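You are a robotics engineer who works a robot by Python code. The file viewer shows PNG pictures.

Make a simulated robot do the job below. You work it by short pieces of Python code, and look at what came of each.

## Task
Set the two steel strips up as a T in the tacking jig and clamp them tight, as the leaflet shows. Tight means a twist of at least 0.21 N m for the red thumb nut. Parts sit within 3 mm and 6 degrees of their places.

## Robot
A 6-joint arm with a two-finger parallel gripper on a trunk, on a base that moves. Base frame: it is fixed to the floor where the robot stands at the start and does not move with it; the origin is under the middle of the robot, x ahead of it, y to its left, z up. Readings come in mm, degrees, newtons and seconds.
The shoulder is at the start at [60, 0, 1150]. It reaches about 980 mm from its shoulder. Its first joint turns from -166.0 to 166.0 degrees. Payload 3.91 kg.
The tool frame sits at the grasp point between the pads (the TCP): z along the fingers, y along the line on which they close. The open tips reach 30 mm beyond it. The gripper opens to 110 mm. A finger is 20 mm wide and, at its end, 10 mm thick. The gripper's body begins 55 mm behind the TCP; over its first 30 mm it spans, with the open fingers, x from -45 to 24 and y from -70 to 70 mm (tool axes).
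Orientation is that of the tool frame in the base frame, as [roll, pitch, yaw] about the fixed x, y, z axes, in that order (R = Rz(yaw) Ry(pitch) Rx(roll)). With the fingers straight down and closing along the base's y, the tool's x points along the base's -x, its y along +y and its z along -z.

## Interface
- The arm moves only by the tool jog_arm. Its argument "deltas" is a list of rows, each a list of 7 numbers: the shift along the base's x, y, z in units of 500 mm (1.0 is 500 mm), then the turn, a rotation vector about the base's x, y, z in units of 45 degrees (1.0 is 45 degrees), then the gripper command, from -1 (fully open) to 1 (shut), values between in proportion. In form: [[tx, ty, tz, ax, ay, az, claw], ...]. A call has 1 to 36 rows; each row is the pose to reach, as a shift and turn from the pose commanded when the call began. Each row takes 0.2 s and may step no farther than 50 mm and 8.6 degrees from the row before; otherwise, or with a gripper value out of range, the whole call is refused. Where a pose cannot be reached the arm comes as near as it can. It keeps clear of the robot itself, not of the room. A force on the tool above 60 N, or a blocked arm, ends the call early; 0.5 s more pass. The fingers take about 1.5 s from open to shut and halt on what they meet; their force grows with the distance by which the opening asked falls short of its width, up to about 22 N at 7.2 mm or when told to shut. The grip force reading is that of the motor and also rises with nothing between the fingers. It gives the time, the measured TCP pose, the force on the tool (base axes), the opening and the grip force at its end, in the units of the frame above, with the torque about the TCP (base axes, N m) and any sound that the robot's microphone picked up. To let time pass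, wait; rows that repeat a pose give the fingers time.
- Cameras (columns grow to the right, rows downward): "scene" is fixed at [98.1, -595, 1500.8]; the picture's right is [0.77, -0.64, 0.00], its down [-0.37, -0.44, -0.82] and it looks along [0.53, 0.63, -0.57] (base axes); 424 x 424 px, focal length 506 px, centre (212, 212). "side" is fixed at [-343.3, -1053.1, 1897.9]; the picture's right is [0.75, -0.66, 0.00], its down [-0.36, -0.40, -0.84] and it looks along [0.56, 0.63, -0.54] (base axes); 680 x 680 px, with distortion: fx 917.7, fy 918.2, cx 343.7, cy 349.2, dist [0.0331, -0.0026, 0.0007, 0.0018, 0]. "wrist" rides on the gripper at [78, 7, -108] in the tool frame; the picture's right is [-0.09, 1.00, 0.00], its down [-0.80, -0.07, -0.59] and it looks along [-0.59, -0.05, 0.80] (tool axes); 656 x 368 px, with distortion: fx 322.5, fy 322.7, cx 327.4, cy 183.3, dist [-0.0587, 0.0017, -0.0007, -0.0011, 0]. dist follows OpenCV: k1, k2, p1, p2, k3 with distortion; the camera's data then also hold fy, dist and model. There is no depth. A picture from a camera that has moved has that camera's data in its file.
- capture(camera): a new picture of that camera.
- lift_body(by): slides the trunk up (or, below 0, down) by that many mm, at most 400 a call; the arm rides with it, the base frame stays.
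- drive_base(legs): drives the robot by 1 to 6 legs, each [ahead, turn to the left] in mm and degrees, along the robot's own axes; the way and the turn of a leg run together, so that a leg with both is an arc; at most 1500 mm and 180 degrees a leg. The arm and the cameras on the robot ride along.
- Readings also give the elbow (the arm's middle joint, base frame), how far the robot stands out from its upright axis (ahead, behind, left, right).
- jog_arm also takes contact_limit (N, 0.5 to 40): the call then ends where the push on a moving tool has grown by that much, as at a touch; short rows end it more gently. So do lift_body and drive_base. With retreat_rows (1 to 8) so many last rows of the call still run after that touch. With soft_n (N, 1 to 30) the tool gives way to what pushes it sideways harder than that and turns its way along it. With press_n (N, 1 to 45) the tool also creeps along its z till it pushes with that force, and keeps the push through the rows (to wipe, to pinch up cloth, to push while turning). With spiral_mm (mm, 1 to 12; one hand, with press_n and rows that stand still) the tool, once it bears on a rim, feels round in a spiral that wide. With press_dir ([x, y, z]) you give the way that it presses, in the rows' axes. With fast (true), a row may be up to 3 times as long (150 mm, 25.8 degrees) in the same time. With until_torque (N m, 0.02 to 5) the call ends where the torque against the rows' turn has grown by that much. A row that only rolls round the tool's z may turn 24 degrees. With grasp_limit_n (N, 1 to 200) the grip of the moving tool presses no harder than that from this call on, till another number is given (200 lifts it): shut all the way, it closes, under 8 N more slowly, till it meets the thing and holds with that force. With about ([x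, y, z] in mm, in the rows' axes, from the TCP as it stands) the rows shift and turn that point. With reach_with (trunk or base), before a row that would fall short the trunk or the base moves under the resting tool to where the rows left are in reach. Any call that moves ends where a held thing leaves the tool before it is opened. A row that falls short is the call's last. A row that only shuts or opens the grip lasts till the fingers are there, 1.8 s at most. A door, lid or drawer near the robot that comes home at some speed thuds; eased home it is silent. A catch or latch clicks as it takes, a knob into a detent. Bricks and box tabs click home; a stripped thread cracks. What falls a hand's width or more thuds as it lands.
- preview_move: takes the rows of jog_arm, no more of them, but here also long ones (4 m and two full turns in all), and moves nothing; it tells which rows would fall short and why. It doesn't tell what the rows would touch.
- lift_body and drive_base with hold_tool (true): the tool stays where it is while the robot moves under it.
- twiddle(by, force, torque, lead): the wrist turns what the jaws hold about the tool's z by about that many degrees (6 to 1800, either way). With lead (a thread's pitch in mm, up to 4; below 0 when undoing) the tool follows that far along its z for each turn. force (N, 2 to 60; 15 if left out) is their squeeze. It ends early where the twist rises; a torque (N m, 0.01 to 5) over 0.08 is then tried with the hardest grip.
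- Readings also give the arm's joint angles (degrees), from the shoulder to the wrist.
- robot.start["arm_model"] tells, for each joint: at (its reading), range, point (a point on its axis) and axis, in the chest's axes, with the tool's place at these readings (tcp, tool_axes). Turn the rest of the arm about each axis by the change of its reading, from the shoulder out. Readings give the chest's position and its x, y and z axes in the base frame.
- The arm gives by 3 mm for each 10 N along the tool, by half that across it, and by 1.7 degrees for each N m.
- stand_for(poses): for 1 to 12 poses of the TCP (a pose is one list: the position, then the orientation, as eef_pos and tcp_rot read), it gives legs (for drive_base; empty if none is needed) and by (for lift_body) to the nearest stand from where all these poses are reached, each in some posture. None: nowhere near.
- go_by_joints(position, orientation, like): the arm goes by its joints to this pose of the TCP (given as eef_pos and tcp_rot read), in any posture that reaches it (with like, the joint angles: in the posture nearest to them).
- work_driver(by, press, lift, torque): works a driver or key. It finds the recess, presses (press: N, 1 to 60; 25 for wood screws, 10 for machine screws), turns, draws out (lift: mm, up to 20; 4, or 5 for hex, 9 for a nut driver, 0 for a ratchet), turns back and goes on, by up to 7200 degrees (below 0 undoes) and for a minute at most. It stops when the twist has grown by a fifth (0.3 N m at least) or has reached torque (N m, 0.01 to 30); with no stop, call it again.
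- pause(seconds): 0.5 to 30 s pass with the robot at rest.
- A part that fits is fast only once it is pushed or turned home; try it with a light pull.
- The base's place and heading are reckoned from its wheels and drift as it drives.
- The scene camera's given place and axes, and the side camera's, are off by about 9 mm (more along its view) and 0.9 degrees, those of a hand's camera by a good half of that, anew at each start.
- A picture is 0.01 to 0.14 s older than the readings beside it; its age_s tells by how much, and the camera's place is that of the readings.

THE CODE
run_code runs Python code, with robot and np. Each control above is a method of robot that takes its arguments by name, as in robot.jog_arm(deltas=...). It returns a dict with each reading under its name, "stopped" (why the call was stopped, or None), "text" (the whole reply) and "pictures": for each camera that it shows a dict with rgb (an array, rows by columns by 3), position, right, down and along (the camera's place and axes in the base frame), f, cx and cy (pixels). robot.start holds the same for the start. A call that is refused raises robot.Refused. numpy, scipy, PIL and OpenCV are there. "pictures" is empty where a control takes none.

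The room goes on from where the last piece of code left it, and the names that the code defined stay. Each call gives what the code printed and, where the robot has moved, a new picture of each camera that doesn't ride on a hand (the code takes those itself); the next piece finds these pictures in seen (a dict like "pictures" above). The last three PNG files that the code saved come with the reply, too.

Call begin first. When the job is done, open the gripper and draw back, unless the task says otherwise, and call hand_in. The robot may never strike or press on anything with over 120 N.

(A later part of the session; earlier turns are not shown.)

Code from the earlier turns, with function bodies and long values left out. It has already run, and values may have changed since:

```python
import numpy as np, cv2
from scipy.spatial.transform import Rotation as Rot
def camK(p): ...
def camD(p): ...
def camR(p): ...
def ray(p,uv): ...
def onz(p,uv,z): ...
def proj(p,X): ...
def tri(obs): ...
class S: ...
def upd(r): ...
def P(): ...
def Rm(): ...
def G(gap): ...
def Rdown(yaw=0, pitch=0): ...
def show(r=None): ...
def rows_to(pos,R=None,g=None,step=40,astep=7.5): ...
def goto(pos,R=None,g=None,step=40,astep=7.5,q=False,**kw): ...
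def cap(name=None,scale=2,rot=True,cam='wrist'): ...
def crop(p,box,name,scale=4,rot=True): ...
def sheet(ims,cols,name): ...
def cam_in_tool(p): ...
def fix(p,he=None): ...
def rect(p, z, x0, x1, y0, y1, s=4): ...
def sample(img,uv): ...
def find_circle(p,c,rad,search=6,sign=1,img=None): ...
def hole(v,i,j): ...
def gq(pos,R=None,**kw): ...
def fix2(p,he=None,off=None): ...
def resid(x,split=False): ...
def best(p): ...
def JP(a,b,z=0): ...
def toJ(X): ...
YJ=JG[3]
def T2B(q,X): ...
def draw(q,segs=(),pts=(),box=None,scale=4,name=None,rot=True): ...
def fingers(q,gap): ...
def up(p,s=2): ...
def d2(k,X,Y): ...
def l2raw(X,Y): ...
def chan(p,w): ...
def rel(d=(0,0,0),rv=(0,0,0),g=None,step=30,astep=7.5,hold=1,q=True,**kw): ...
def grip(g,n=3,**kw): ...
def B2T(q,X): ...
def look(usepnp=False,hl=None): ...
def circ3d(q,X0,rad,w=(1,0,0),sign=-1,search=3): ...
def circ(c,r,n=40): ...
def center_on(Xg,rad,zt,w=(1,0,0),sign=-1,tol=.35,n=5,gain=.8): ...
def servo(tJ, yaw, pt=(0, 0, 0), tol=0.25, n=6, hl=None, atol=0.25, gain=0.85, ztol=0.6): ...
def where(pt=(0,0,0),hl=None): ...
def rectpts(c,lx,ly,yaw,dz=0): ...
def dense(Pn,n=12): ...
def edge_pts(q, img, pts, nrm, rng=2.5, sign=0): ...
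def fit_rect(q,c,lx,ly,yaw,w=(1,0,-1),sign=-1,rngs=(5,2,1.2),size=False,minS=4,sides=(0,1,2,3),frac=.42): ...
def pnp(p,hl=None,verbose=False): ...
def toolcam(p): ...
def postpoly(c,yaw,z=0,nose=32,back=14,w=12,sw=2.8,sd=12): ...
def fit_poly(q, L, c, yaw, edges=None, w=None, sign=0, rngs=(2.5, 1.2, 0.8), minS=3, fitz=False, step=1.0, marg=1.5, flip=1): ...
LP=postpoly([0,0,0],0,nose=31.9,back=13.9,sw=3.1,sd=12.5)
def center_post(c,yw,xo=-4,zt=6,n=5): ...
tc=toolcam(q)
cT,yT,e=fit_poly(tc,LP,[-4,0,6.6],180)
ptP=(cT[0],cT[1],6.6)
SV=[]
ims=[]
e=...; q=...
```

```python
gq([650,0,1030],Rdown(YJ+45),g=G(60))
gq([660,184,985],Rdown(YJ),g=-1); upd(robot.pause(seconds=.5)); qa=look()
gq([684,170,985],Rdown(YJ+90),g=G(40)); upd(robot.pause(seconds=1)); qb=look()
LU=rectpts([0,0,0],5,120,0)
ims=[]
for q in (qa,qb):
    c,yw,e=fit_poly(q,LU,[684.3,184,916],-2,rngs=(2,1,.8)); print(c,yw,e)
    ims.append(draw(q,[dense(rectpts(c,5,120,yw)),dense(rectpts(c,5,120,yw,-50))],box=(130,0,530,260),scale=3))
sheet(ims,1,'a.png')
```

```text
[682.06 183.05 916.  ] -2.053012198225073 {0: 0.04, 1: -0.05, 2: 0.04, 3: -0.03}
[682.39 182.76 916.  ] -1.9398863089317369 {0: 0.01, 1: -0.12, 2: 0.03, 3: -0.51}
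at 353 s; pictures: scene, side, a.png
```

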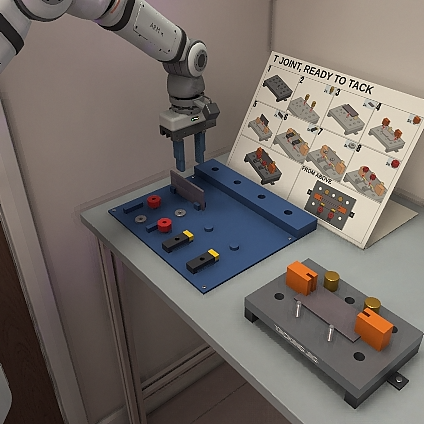

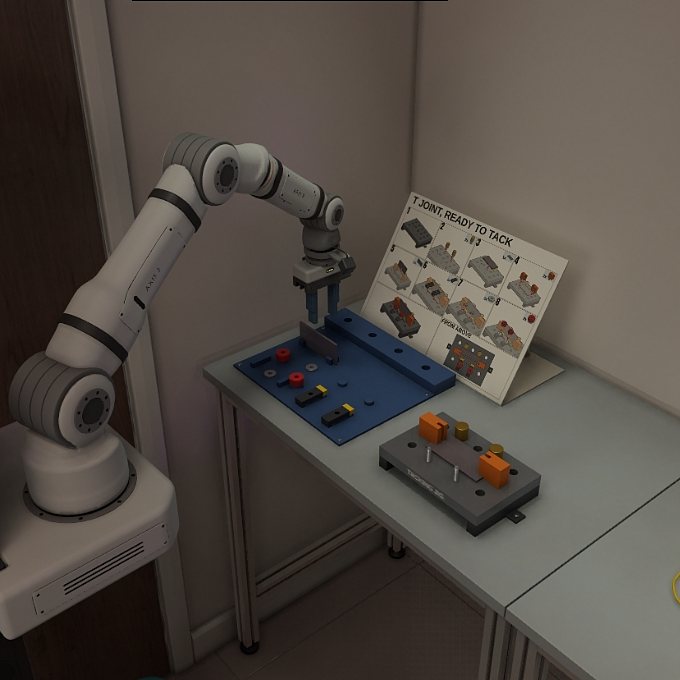

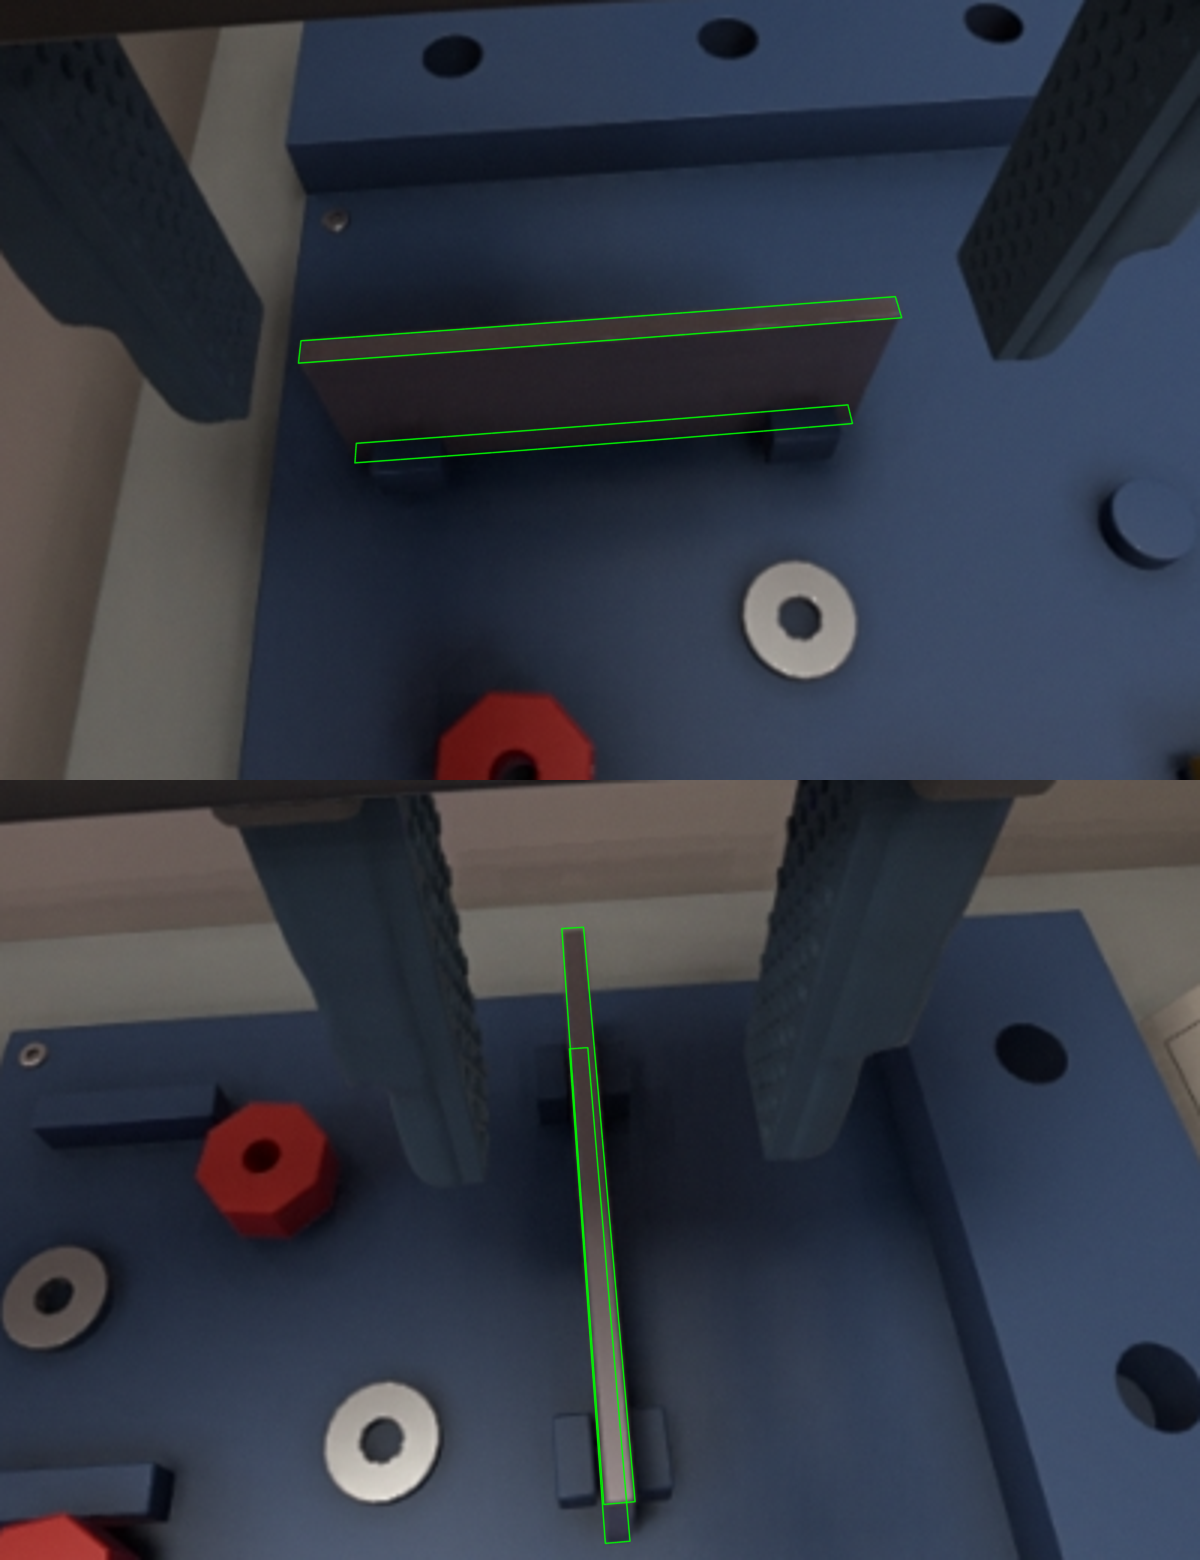

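```python
gq([682.3,182,960],Rdown(YJ+90),g=G(24)); upd(robot.pause(seconds=.5))
q=look(); c,yw,e=fit_poly(q,LU,[682.3,183,916],-2,rngs=(2,1,.8)); print(c,yw,e,B2T(q,c))
assert np.linalg.norm(c[:2]-[682.3,183])<2
gq([682.3,182,926],Rdown(YJ+90),step=8,contact_limit=4)
for i in range(6):
    q=look(); c,yw,e=fit_poly(q,LU,[682.3,183,916],-2,rngs=(2,1,.8),edges=[0,1,2]); t=B2T(q,c)
    rv=(Rdown(yw+90)*Rot.from_matrix(q['Rt']).inv()).as_rotvec(degrees=True); print(c,yw,e,t,rv)
    if abs(t[1])<.3 and abs(t[0]+1)<1 and np.linalg.norm(rv)<.3: break
    rel(q['Rt']@(t-[-1,0,10])*.8,rv*.8 if np.linalg.norm(rv)>.3 else (0,0,0),hold=2)
draw(q,[dense(rectpts(c,5,120,yw))],box=(230,0,430,260),scale=4,name='a.png');
```

```text
[682.94 183.07 916.  ] -1.689792975149413 {0: -0.06, 1: -0.32, 2: -0.06, 3: -0.17} [-1.55 -0.85 45.08]
[682.83 183.24 916.  ] -1.6436784226586654 {0: -0.18, 1: -0.02, 2: -0.09} [ 0.1  -1.55  9.83] [-0.25  0.28  0.09]
[682.48 183.91 916.  ] -1.642504979018567 {0: -0.1, 1: 0.01, 2: -0.08} [-0.4   0.19 10.5 ] [ 0.12 -0.01  0.09]
at 358 s; pictures: scene, side, a.png
```

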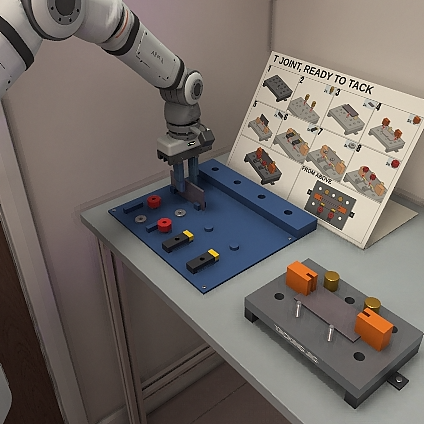

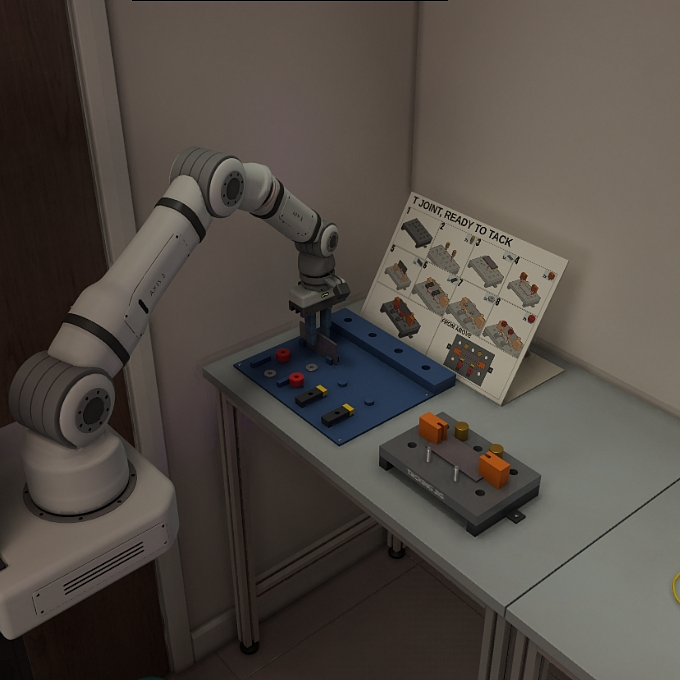

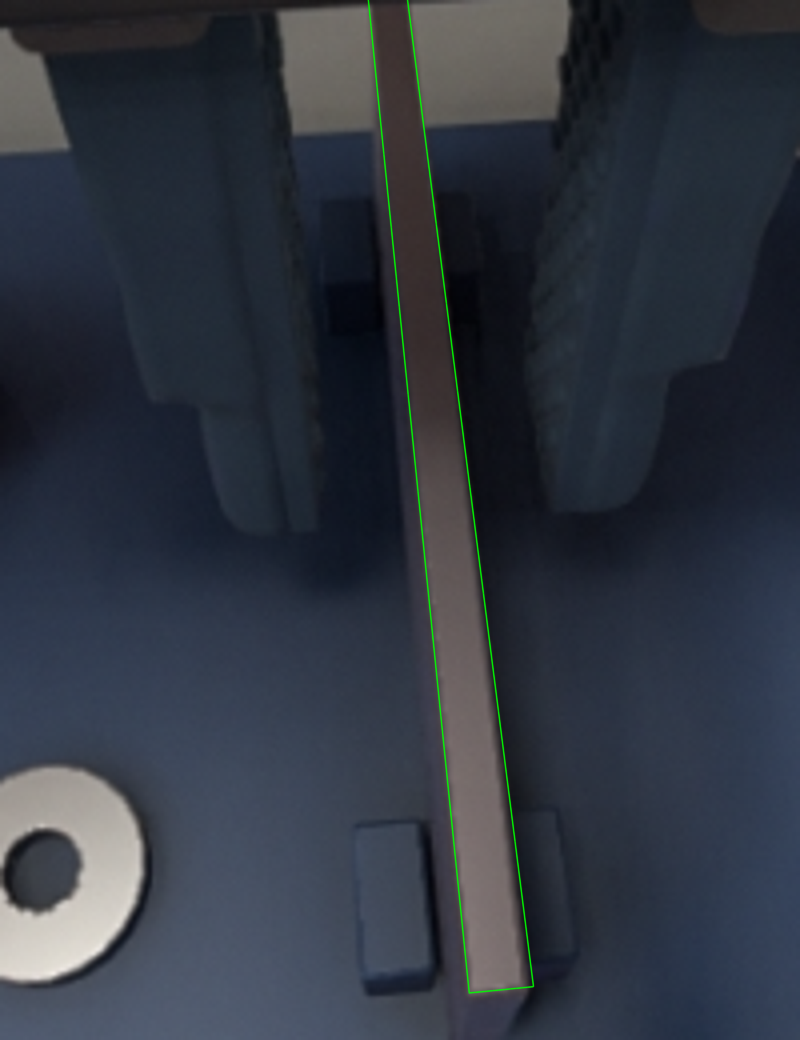

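```python
grip(1.0)
q=look(); print(fit_poly(toolcam(q),LU,[-.4,0,10.3],90,edges=[0,1,2,3],rngs=(1.5,1,.8)))
rel([0,0,14],step=2,q=False); rel([0,0,40],step=8,q=False)
q=look(); tc=toolcam(q); cU,yU,e=fit_poly(tc,LU,[-.4,0,10.3],90,edges=[0,1,2,3],rngs=(1.5,1,.8)); print(cU,yU,e)
draw(tc,[dense(rectpts(cU,5,120,yU)),dense(rectpts(cU,5,120,yU,50))],box=(230,0,430,260),scale=4,name='a.png');
```

```text
t 359.5 pos [683.4, 183.4, 925.3] rot [-180.0, -0.2, -91.7] F [-0.1, 0.4, 0.3] T [0.08, 0.03, 0.04] gap 4.7 gf 22.0 stop None
    ['mean force: [0.37, 0.11, 0.13]']
(array([-0.4 ,  0.07, 10.3 ]), np.float64(89.9307897573487), {0: -0.18, 1: 0.03, 2: -0.24})
t 361.3 pos [683.5, 183.2, 940.8] rot [-180.0, -0.2, -91.7] F [-0.5, 0.2, -2.5] T [0.0, -0.02, 0.04] gap 4.7 gf 21.9 stop None
    ["joints allow a turn about the tool's z of: [240.0, -100.0]"]
t 362.8 pos [683.3, 183.8, 980.8] rot [179.9, -0.2, -91.7] F [-0.3, -0.2, -2.7] T [0.0, -0.02, 0.01] gap 4.7 gf 22.3 stop None
    ["joints allow a turn about the tool's z of: [240.0, -100.0]"]
[-0.42  0.07 10.3 ] 89.84321679132384 {0: -0.15, 1: -0.01, 2: -0.09}
at 363 s; pictures: scene, side, a.png
```

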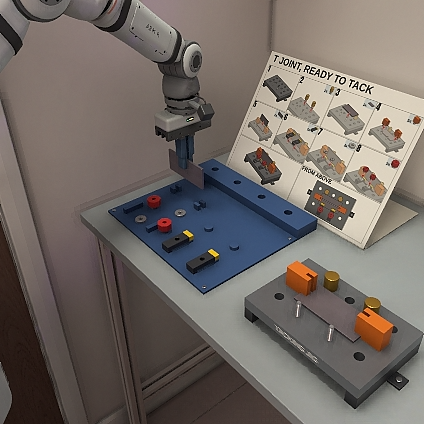

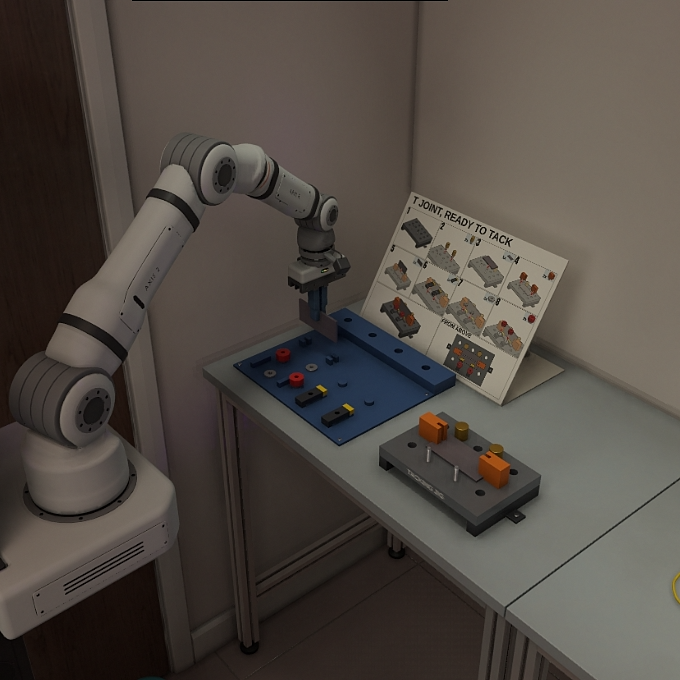

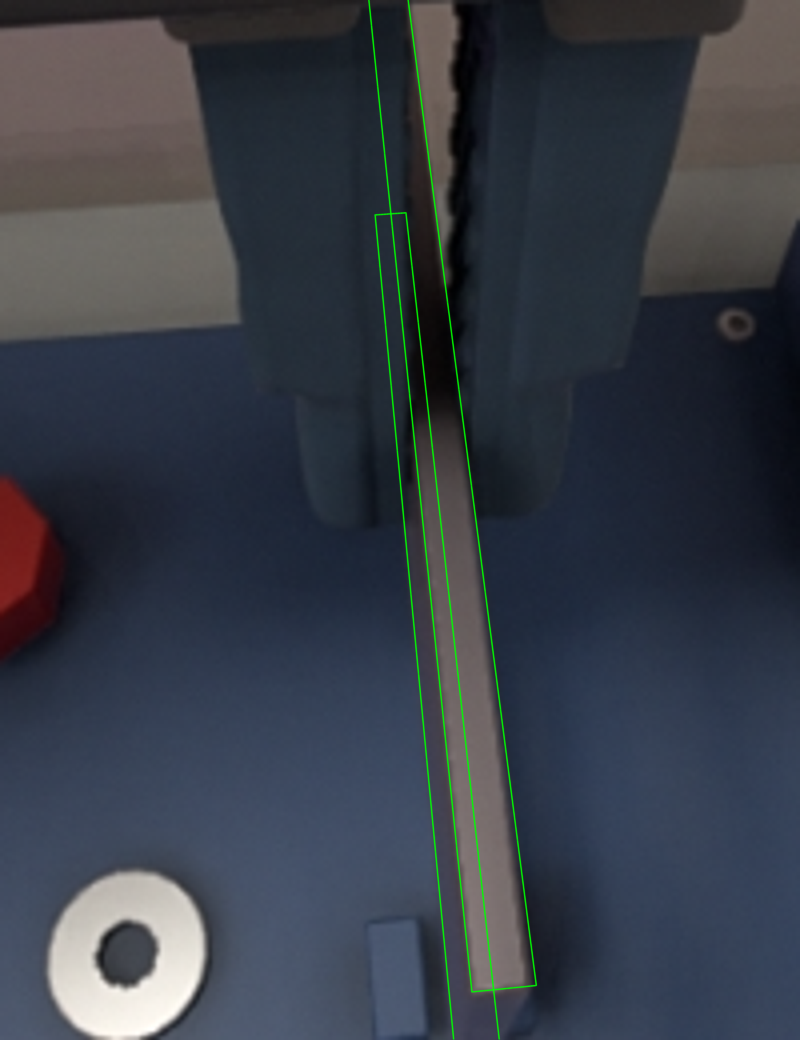

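```python
ptU=(-.3,0.03,60.3)
rel([0,0,55],step=20)
gq(JP(0,0,135),Rdown(YJ+90),step=25)
gq(JP(0,0,110),Rdown(YJ+90),step=8,contact_limit=4)
q=servo((0,0,44),90,pt=ptU,tol=.3,atol=.2,n=8,gain=.7); print(q.get('used'))
print(fit_poly(toolcam(q),LU,[-.4,0,10.3],90,edges=[0,1,2,3],rngs=(1.5,1,.8)))
draw(q,[T2B(q,dense(rectpts([-.3,0,60.3],5,120,90))),postpoly(JP(0,80,39.3),YJ+90),postpoly(JP(0,-80,39.3),YJ-90)],box=(180,0,480,260),scale=4,name='a.png');
```

```text
at [ 0.25  1.56 48.23] rot err [ 0.   -0.03 -0.17] n 3
  at [ 0.8   0.27 44.1 ] rot err [-0.03 -0.04 -0.16] n 3
  at [-0.26 -0.06 44.04] rot err [-0.03 -0.01 -0.15] n 3
[[ 40.     0.     0.  ]
 [-40.    80.     0.  ]
 [-48.   -32.    28.05]]
(array([-0.48,  0.1 , 10.3 ]), np.float64(89.93631231287478), {0: -0.32, 1: 0.0, 2: -0.08})
at 372 s; pictures: scene, side, a.png
```

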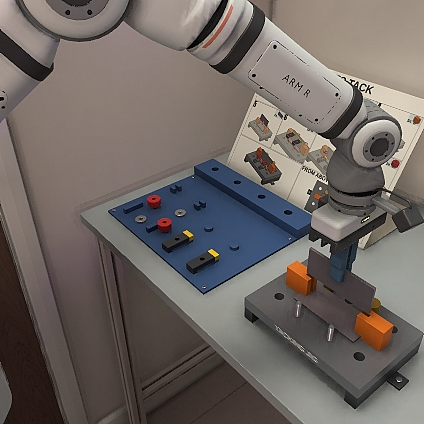

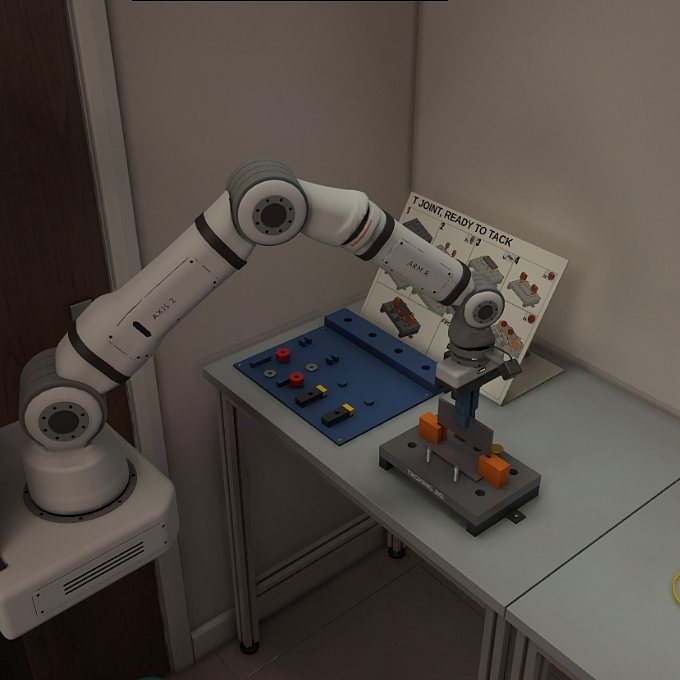

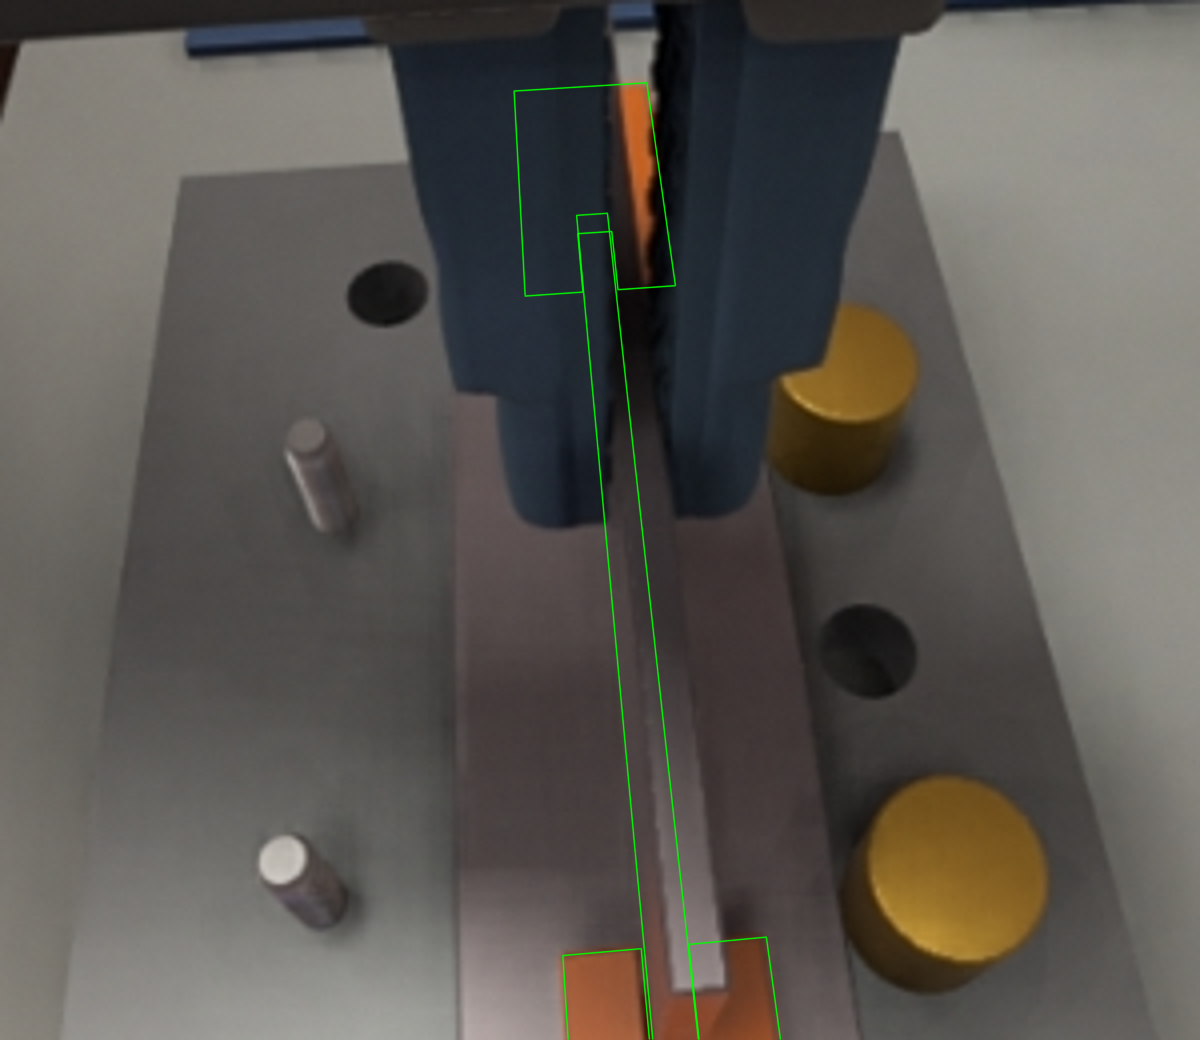

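```python
q=servo((0,-.2,41),90,pt=ptU,tol=.3,atol=.25,n=8,gain=.7,ztol=.8)
r=rel([0,0,-6],step=.5,contact_limit=2.5,q=False); q=where(ptU)
print(fit_poly(toolcam(q),LU,[-.4,0,10.3],90,edges=[0,1,2,3],rngs=(1.5,1,.8)))
draw(q,[postpoly(JP(0,80,39.3),YJ+90),postpoly(JP(0,-80,39.3),YJ-90)],box=(180,0,480,260),scale=4,name='a.png');
```

```text
at [-0.26 -0.06 44.05] rot err [-0.03 -0.01 -0.15] n 3
  at [ 0.01 -0.11 41.03] rot err [-0.05 -0.04 -0.14] n 3
t 374.9 pos [614.0, -276.0, 1005.3] rot [-180.0, 0.1, -91.7] F [-0.1, 0.0, -3.3] T [-0.03, -0.01, 0.01] gap 4.7 gf 22.1 stop stopped in row 8: the force on the tool changed by as much as was asked; the commanded pose now lies on the row's line, as far along as the tool got
    ["joints allow a turn about the tool's z of: [280.0, -50.0]", "stopped in row 8: the force on the tool changed by as much as was asked; the commanded pose now lies on the row's line, as far along as the tool got"]
  J [ 0.14 -0.48 39.66] n 3 rot [ -0.05   0.01 -90.16]
(array([-0.48,  0.14, 10.3 ]), np.float64(89.94676807417082), {0: -0.29, 1: 0.01, 2: -0.07})
at 375 s; pictures: scene, side, a.png
```

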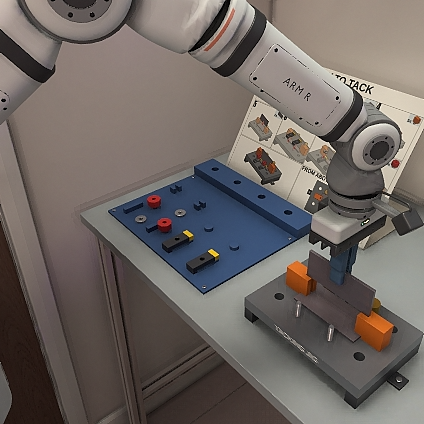

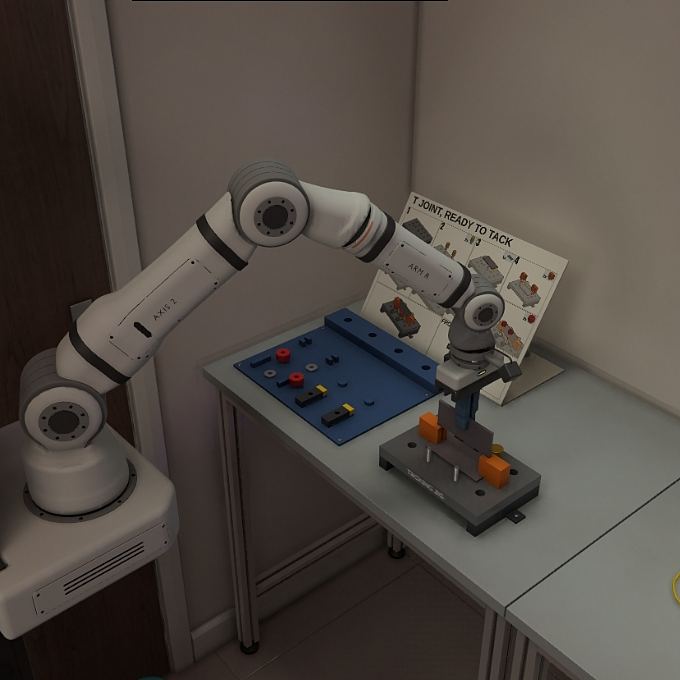

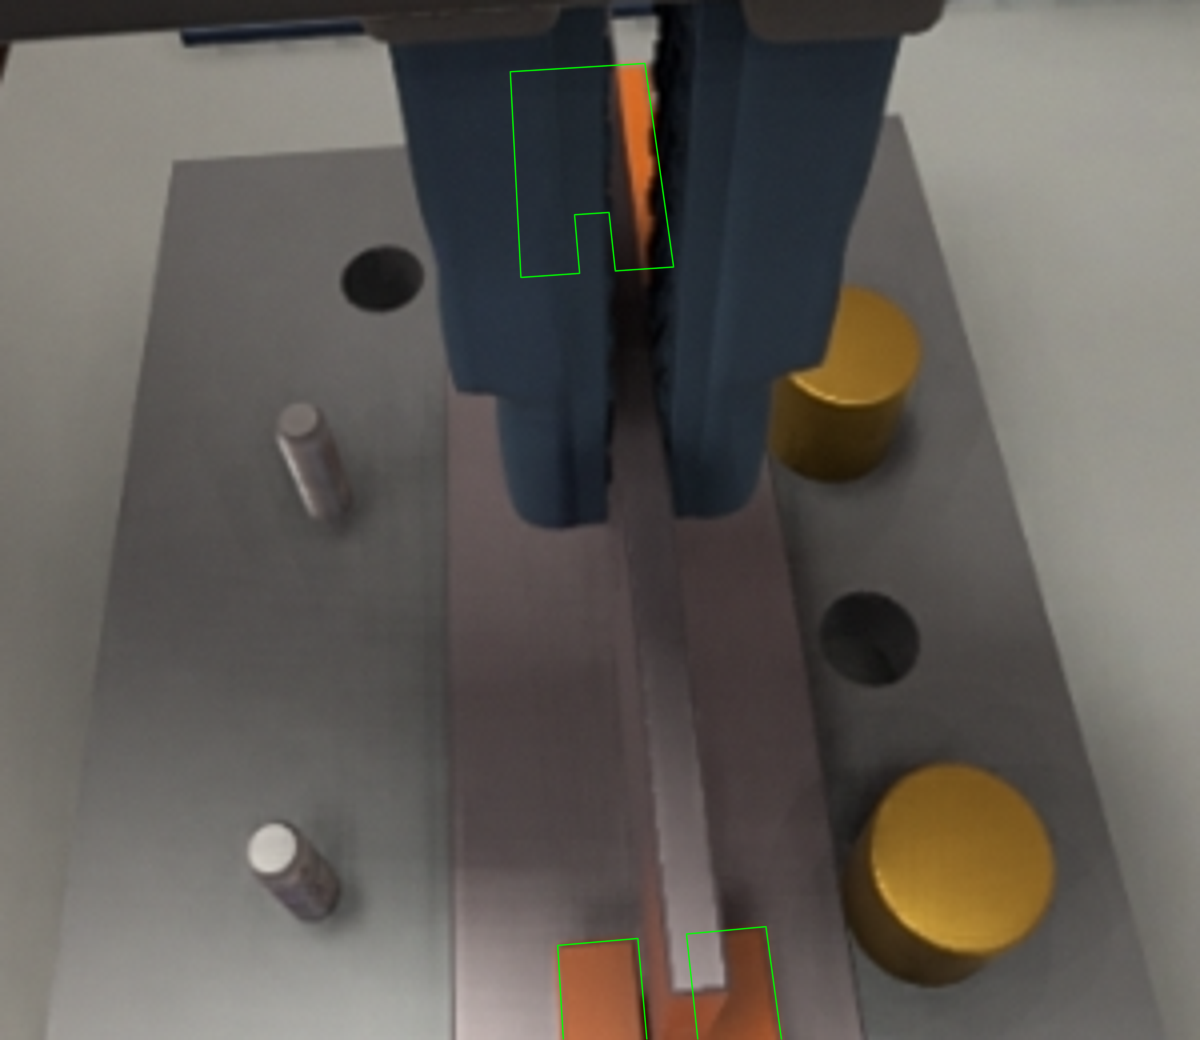

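```python
def ft(n=6):
    Fs=[];Ts=[]
    for i in range(n):
        r=upd(robot.pause(seconds=.5)); Fs.append(r['mean force']); Ts.append(r['ft_torque'])
    return np.mean(Fs,0),np.mean(Ts,0)
F0,T0=ft(); print(F0,T0*1000)
rel([0,0,-1.0],step=.5,hold=2)
F1,T1=ft(); print(F1-F0,(T1-T0)*1000); q=where(ptU)
```

```text
[-0.    0.12 -2.49] [-1.67 18.33  6.67]
[ 0.04 -0.17  0.01] [  8.33 -10.    -6.67]
  J [ 0.38 -0.04 38.21] n 4 rot [ -0.08   0.   -90.17]
at 382 s; pictures: scene, side
```

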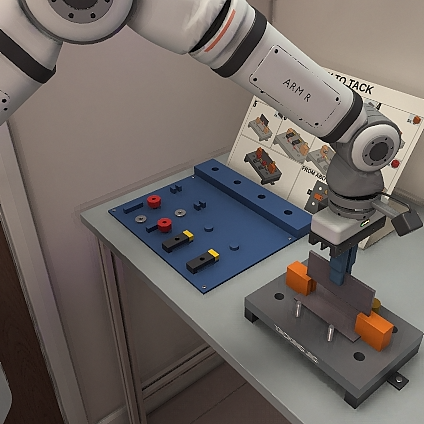

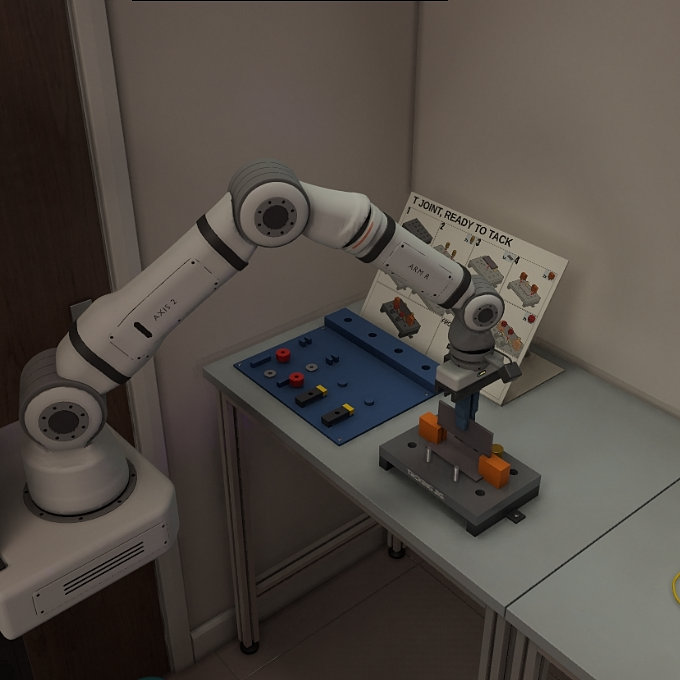

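```python
r=rel([0,0,-6],step=.5,contact_limit=3,q=False); q=where(ptU)
if not r['stopped']:
    r=rel([0,0,-30],step=1,contact_limit=4,q=False); q=where(ptU)
print(fit_poly(toolcam(q),LU,[-.4,0,10.3],90,edges=[0,1,2,3],rngs=(1.5,1,.8)))
draw(q,[postpoly(JP(0,80,39.3),YJ+90),postpoly(JP(0,-80,39.3),YJ-90)],box=(180,0,480,260),scale=4,name='a.png');
```

```text
t 384.7 pos [613.6, -276.1, 998.1] rot [-180.0, 0.1, -91.7] F [0.4, -0.3, -2.5] T [0.01, 0.03, -0.01] gap 4.7 gf 21.6 stop None
    ["joints allow a turn about the tool's z of: [280.0, -50.0]"]
  J [ 0.16  0.06 32.45] n 3 rot [ -0.07   0.01 -90.18]
t 391.4 pos [613.9, -276.0, 971.0] rot [-180.0, 0.0, -91.7] F [0.4, 0.1, -1.1] T [0.0, 0.01, -0.04] gap 4.7 gf 22.1 stop stopped in row 31: the force on the tool changed by as much as was asked; the commanded pose now lies on the row's line, as far along as the tool got
    ["joints allow a turn about the tool's z of: [280.0, -50.0]", "stopped in row 31: the force on the tool changed by as much as was asked; the commanded pose now lies on the row's line, as far along as the tool got"]
  J [-0.07  0.14  4.91] n 3 rot [  0.03   0.07 -90.14]
(array([-0.45,  0.01, 10.3 ]), np.float64(90.40284862382921), {0: -0.51, 1: -0.0, 2: -0.11})
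at 391 s; pictures: scene, side, a.png
```

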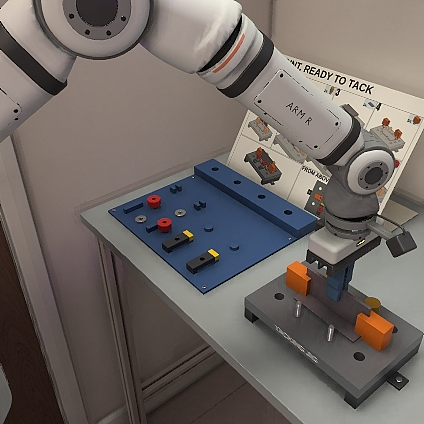

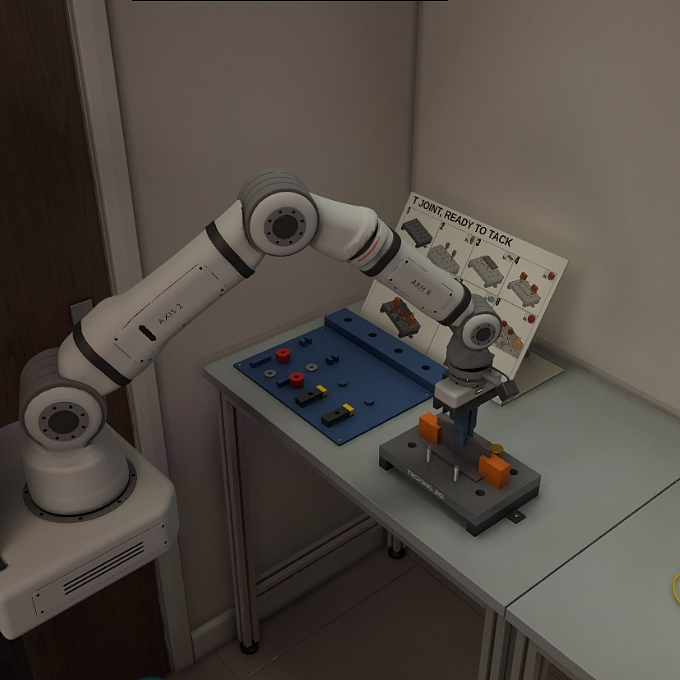

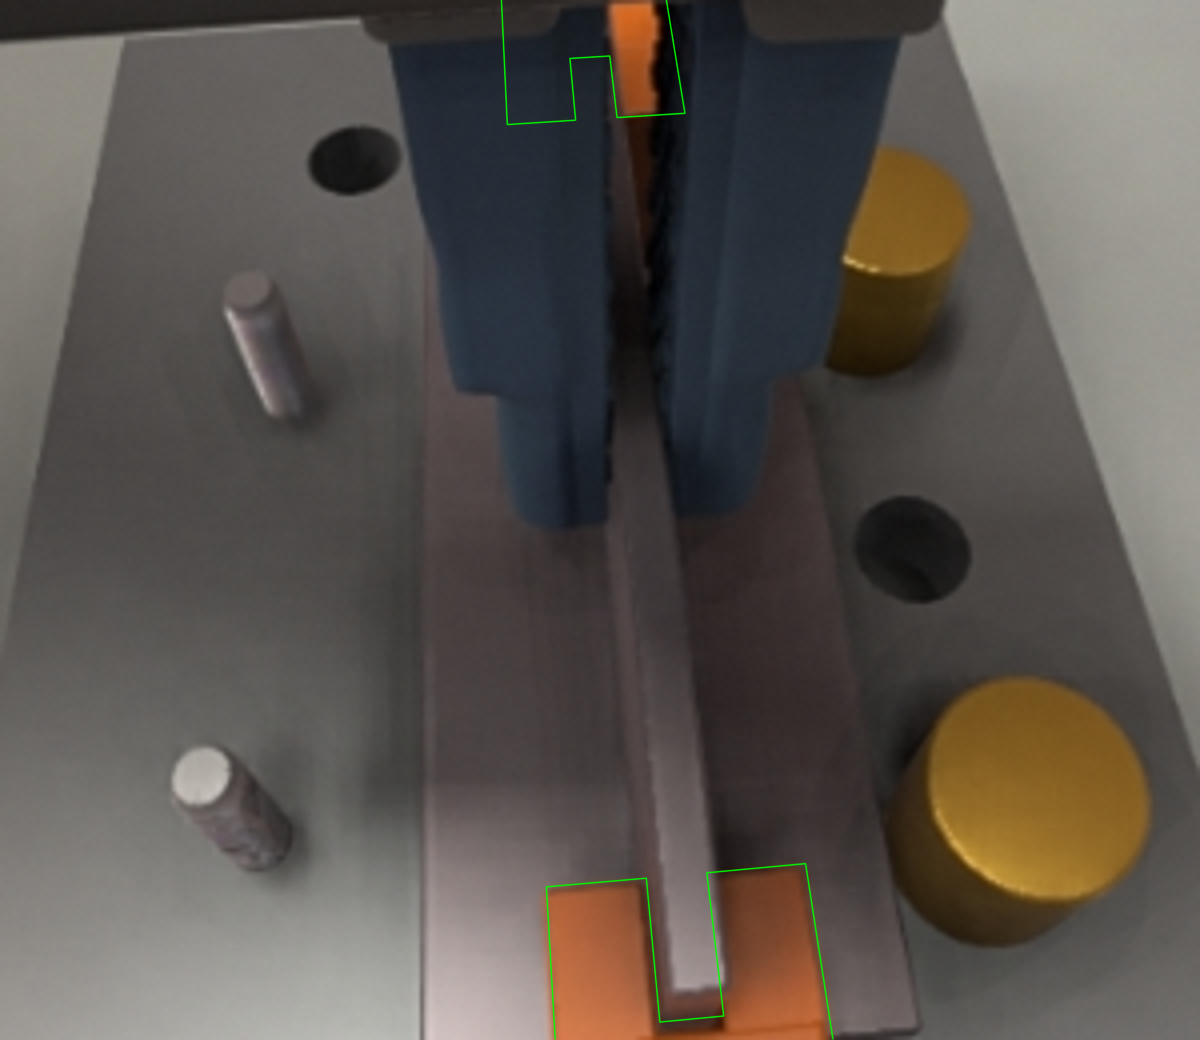

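```python
grip(G(22)); rel([0,0,30],step=5,contact_limit=4); rel([0,0,40],step=15)
gq(JP(-20,0,135),Rdown(YJ),g=-1); upd(robot.pause(seconds=1)); q=where()
draw(q,[],box=(130,0,530,260),scale=3,name='a.png')
gq([565,-100,1020],Rdown(YJ),g=G(60))
gq([555,-13,950],Rdown(YJ)); qa=look()
gq([558,67,950],Rdown(YJ)); qb=look()
def clamppoly(c,yaw,z=0,nose=32,tail=29,w=11):
    L=np.array([[nose,w],[nose,-w],[-tail,-w],[-tail,w],[nose,w]],float)
    return np.array(c)+Rot.from_euler('z',yaw,degrees=True).apply(np.c_[L,np.full(len(L),z)])
sheet([draw(q,[clamppoly(c,-2),circ(c,4.5)],box=(220,0,440,220),scale=4) for q,c in((qa,[562.4,-13.3,880]),(qb,[565.2,67,880]))],2,'b.png')
```

```text
t 393.1 pos [614.1, -276.0, 970.7] rot [-180.0, 0.0, -91.7] F [-0.8, -0.1, 0.5] T [0.0, 0.02, -0.01] gap 21.9 gf 0.1 stop None
    ['mean force: [0.26, -0.43, -0.09]']
  J [-19.77  -1.11 134.75] n 5 rot [0.03 0.08 0.  ]
at 405 s; pictures: scene, side, a.png, b.png
```

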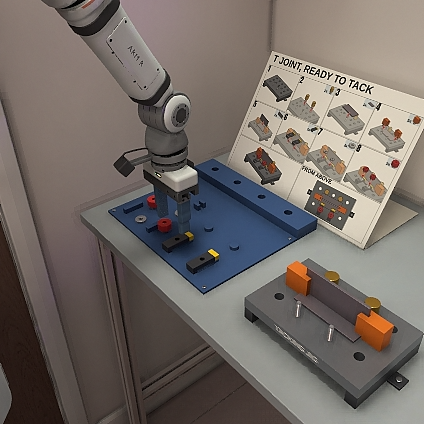

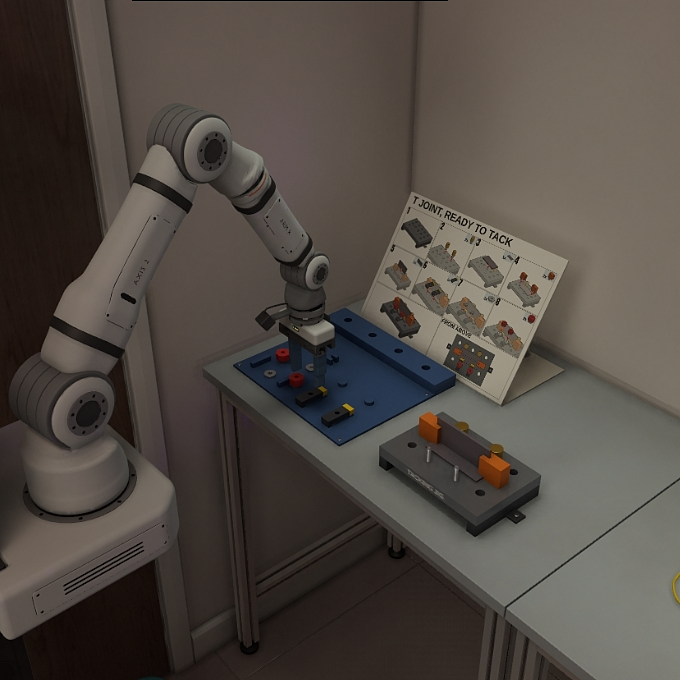

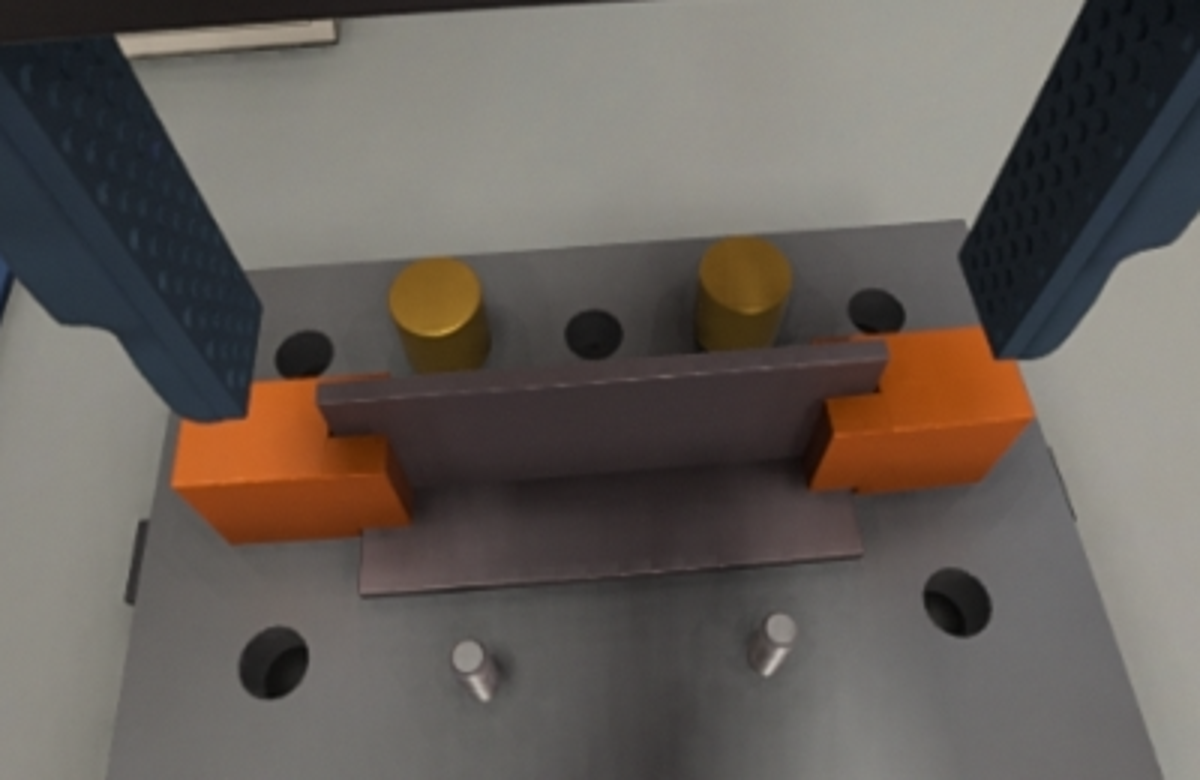

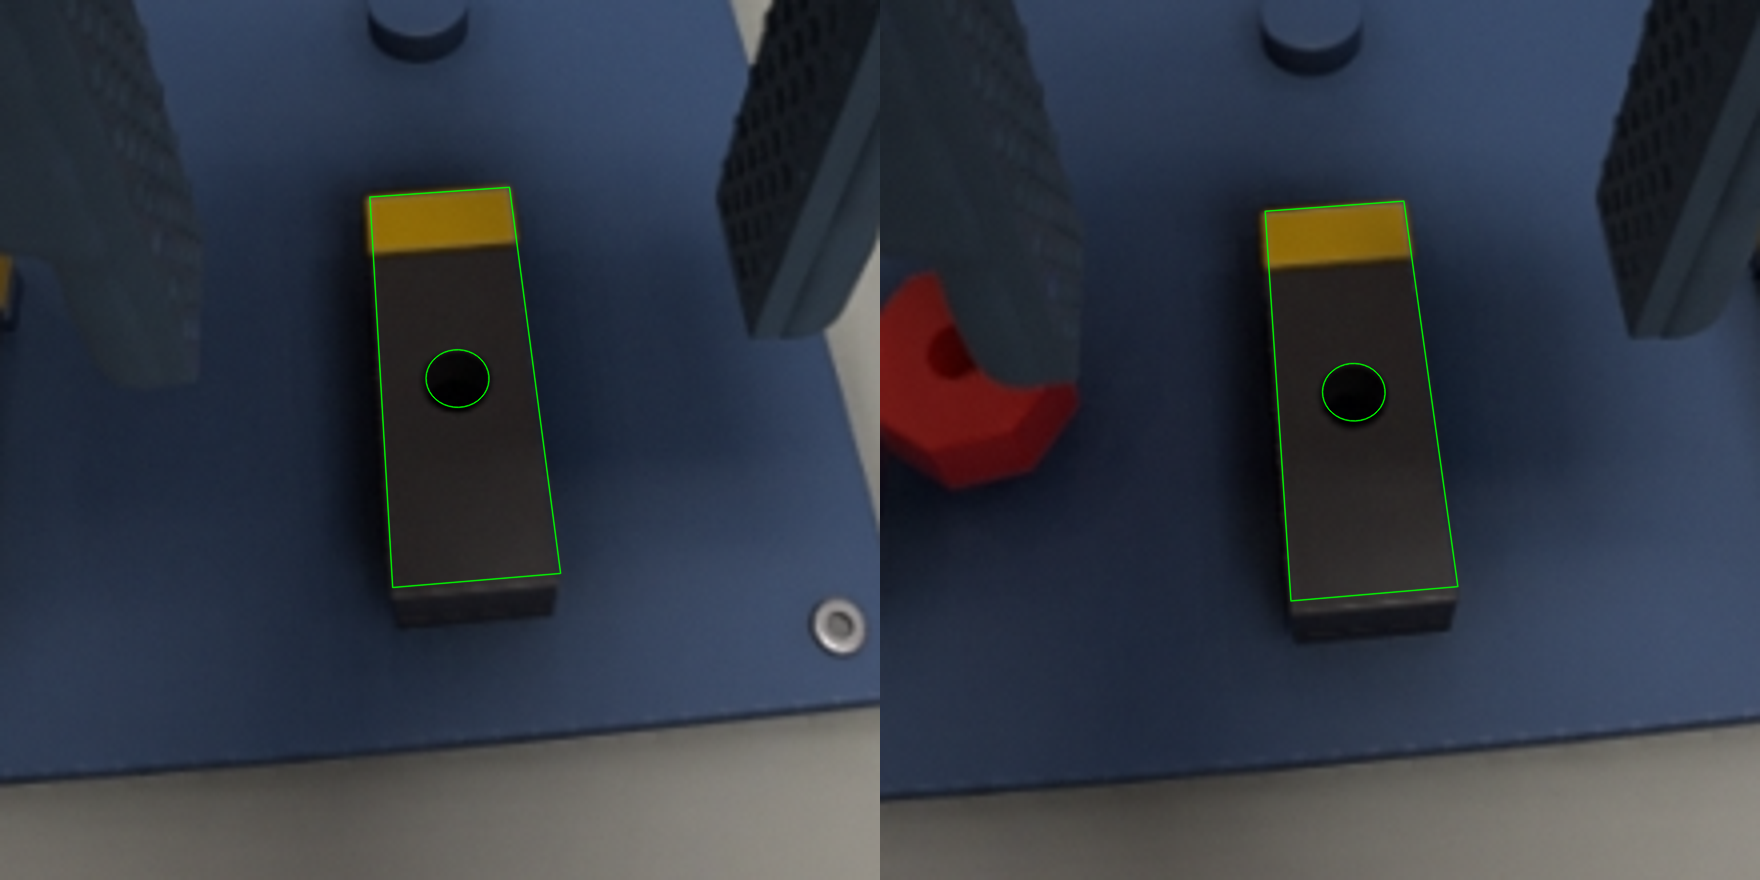

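```python
CV=[qa,qb]
for pos,yaw,pit in [([590,25,965],0,-30),([563,0,960],90,0),([563,50,960],-90,0),([510,25,960],0,5)]:
    gq(pos,Rdown(YJ+yaw,pit),g=-1); upd(robot.pause(seconds=.7)); CV.append(look())
for X0 in ([562.4,-13.3,880.5],[565.2,67,880.5]):
    o=[]
    for q in CV:
        uv=proj(q,X0)[0]
        if not(10<uv[0]<646 and 10<uv[1]<250): continue
        c,rad,s,sd_=find_circle(q,X0,4.5,search=2); 
        if s>.4 and sd_<.2: o.append((q,proj(q,c)[0])); print(c,round(rad,2),round(s,2),round(sd_,2))
    print(tri(o))
sheet([q['rgb'][::-1,::-1] for q in CV[2:]],2,'a.png')
```

```text
[561.72 -13.04 880.5 ] 4.82 0.88 0.08
[561.58 -13.17 880.5 ] 4.79 0.99 0.06
[561.87 -12.43 880.5 ] 5.07 0.93 0.07
[561.39 -13.73 880.5 ] 4.91 0.86 0.05
[561.38 -13.25 880.5 ] 4.7 0.98 0.06
[562.04 -12.92 880.5 ] 4.67 0.97 0.07
(array([561.65, -13.07, 880.46]), [0.2, 0.2, 1.0, 1.2, 0.5, 0.6])
[564.23  67.2  880.5 ] 4.82 0.96 0.07
[564.32  67.16 880.5 ] 4.85 0.87 0.05
[564.36  67.39 880.5 ] 5.06 0.76 0.06
[564.13  66.5  880.5 ] 4.63 0.95 0.06
[564.19  66.84 880.5 ] 4.86 0.78 0.09
[564.72  67.16 880.5 ] 4.73 0.95 0.09
(array([564.29,  67.07, 880.55]), [0.3, 0.2, 0.5, 0.7, 0.4, 0.5])
at 423 s; pictures: scene, side, a.png
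```

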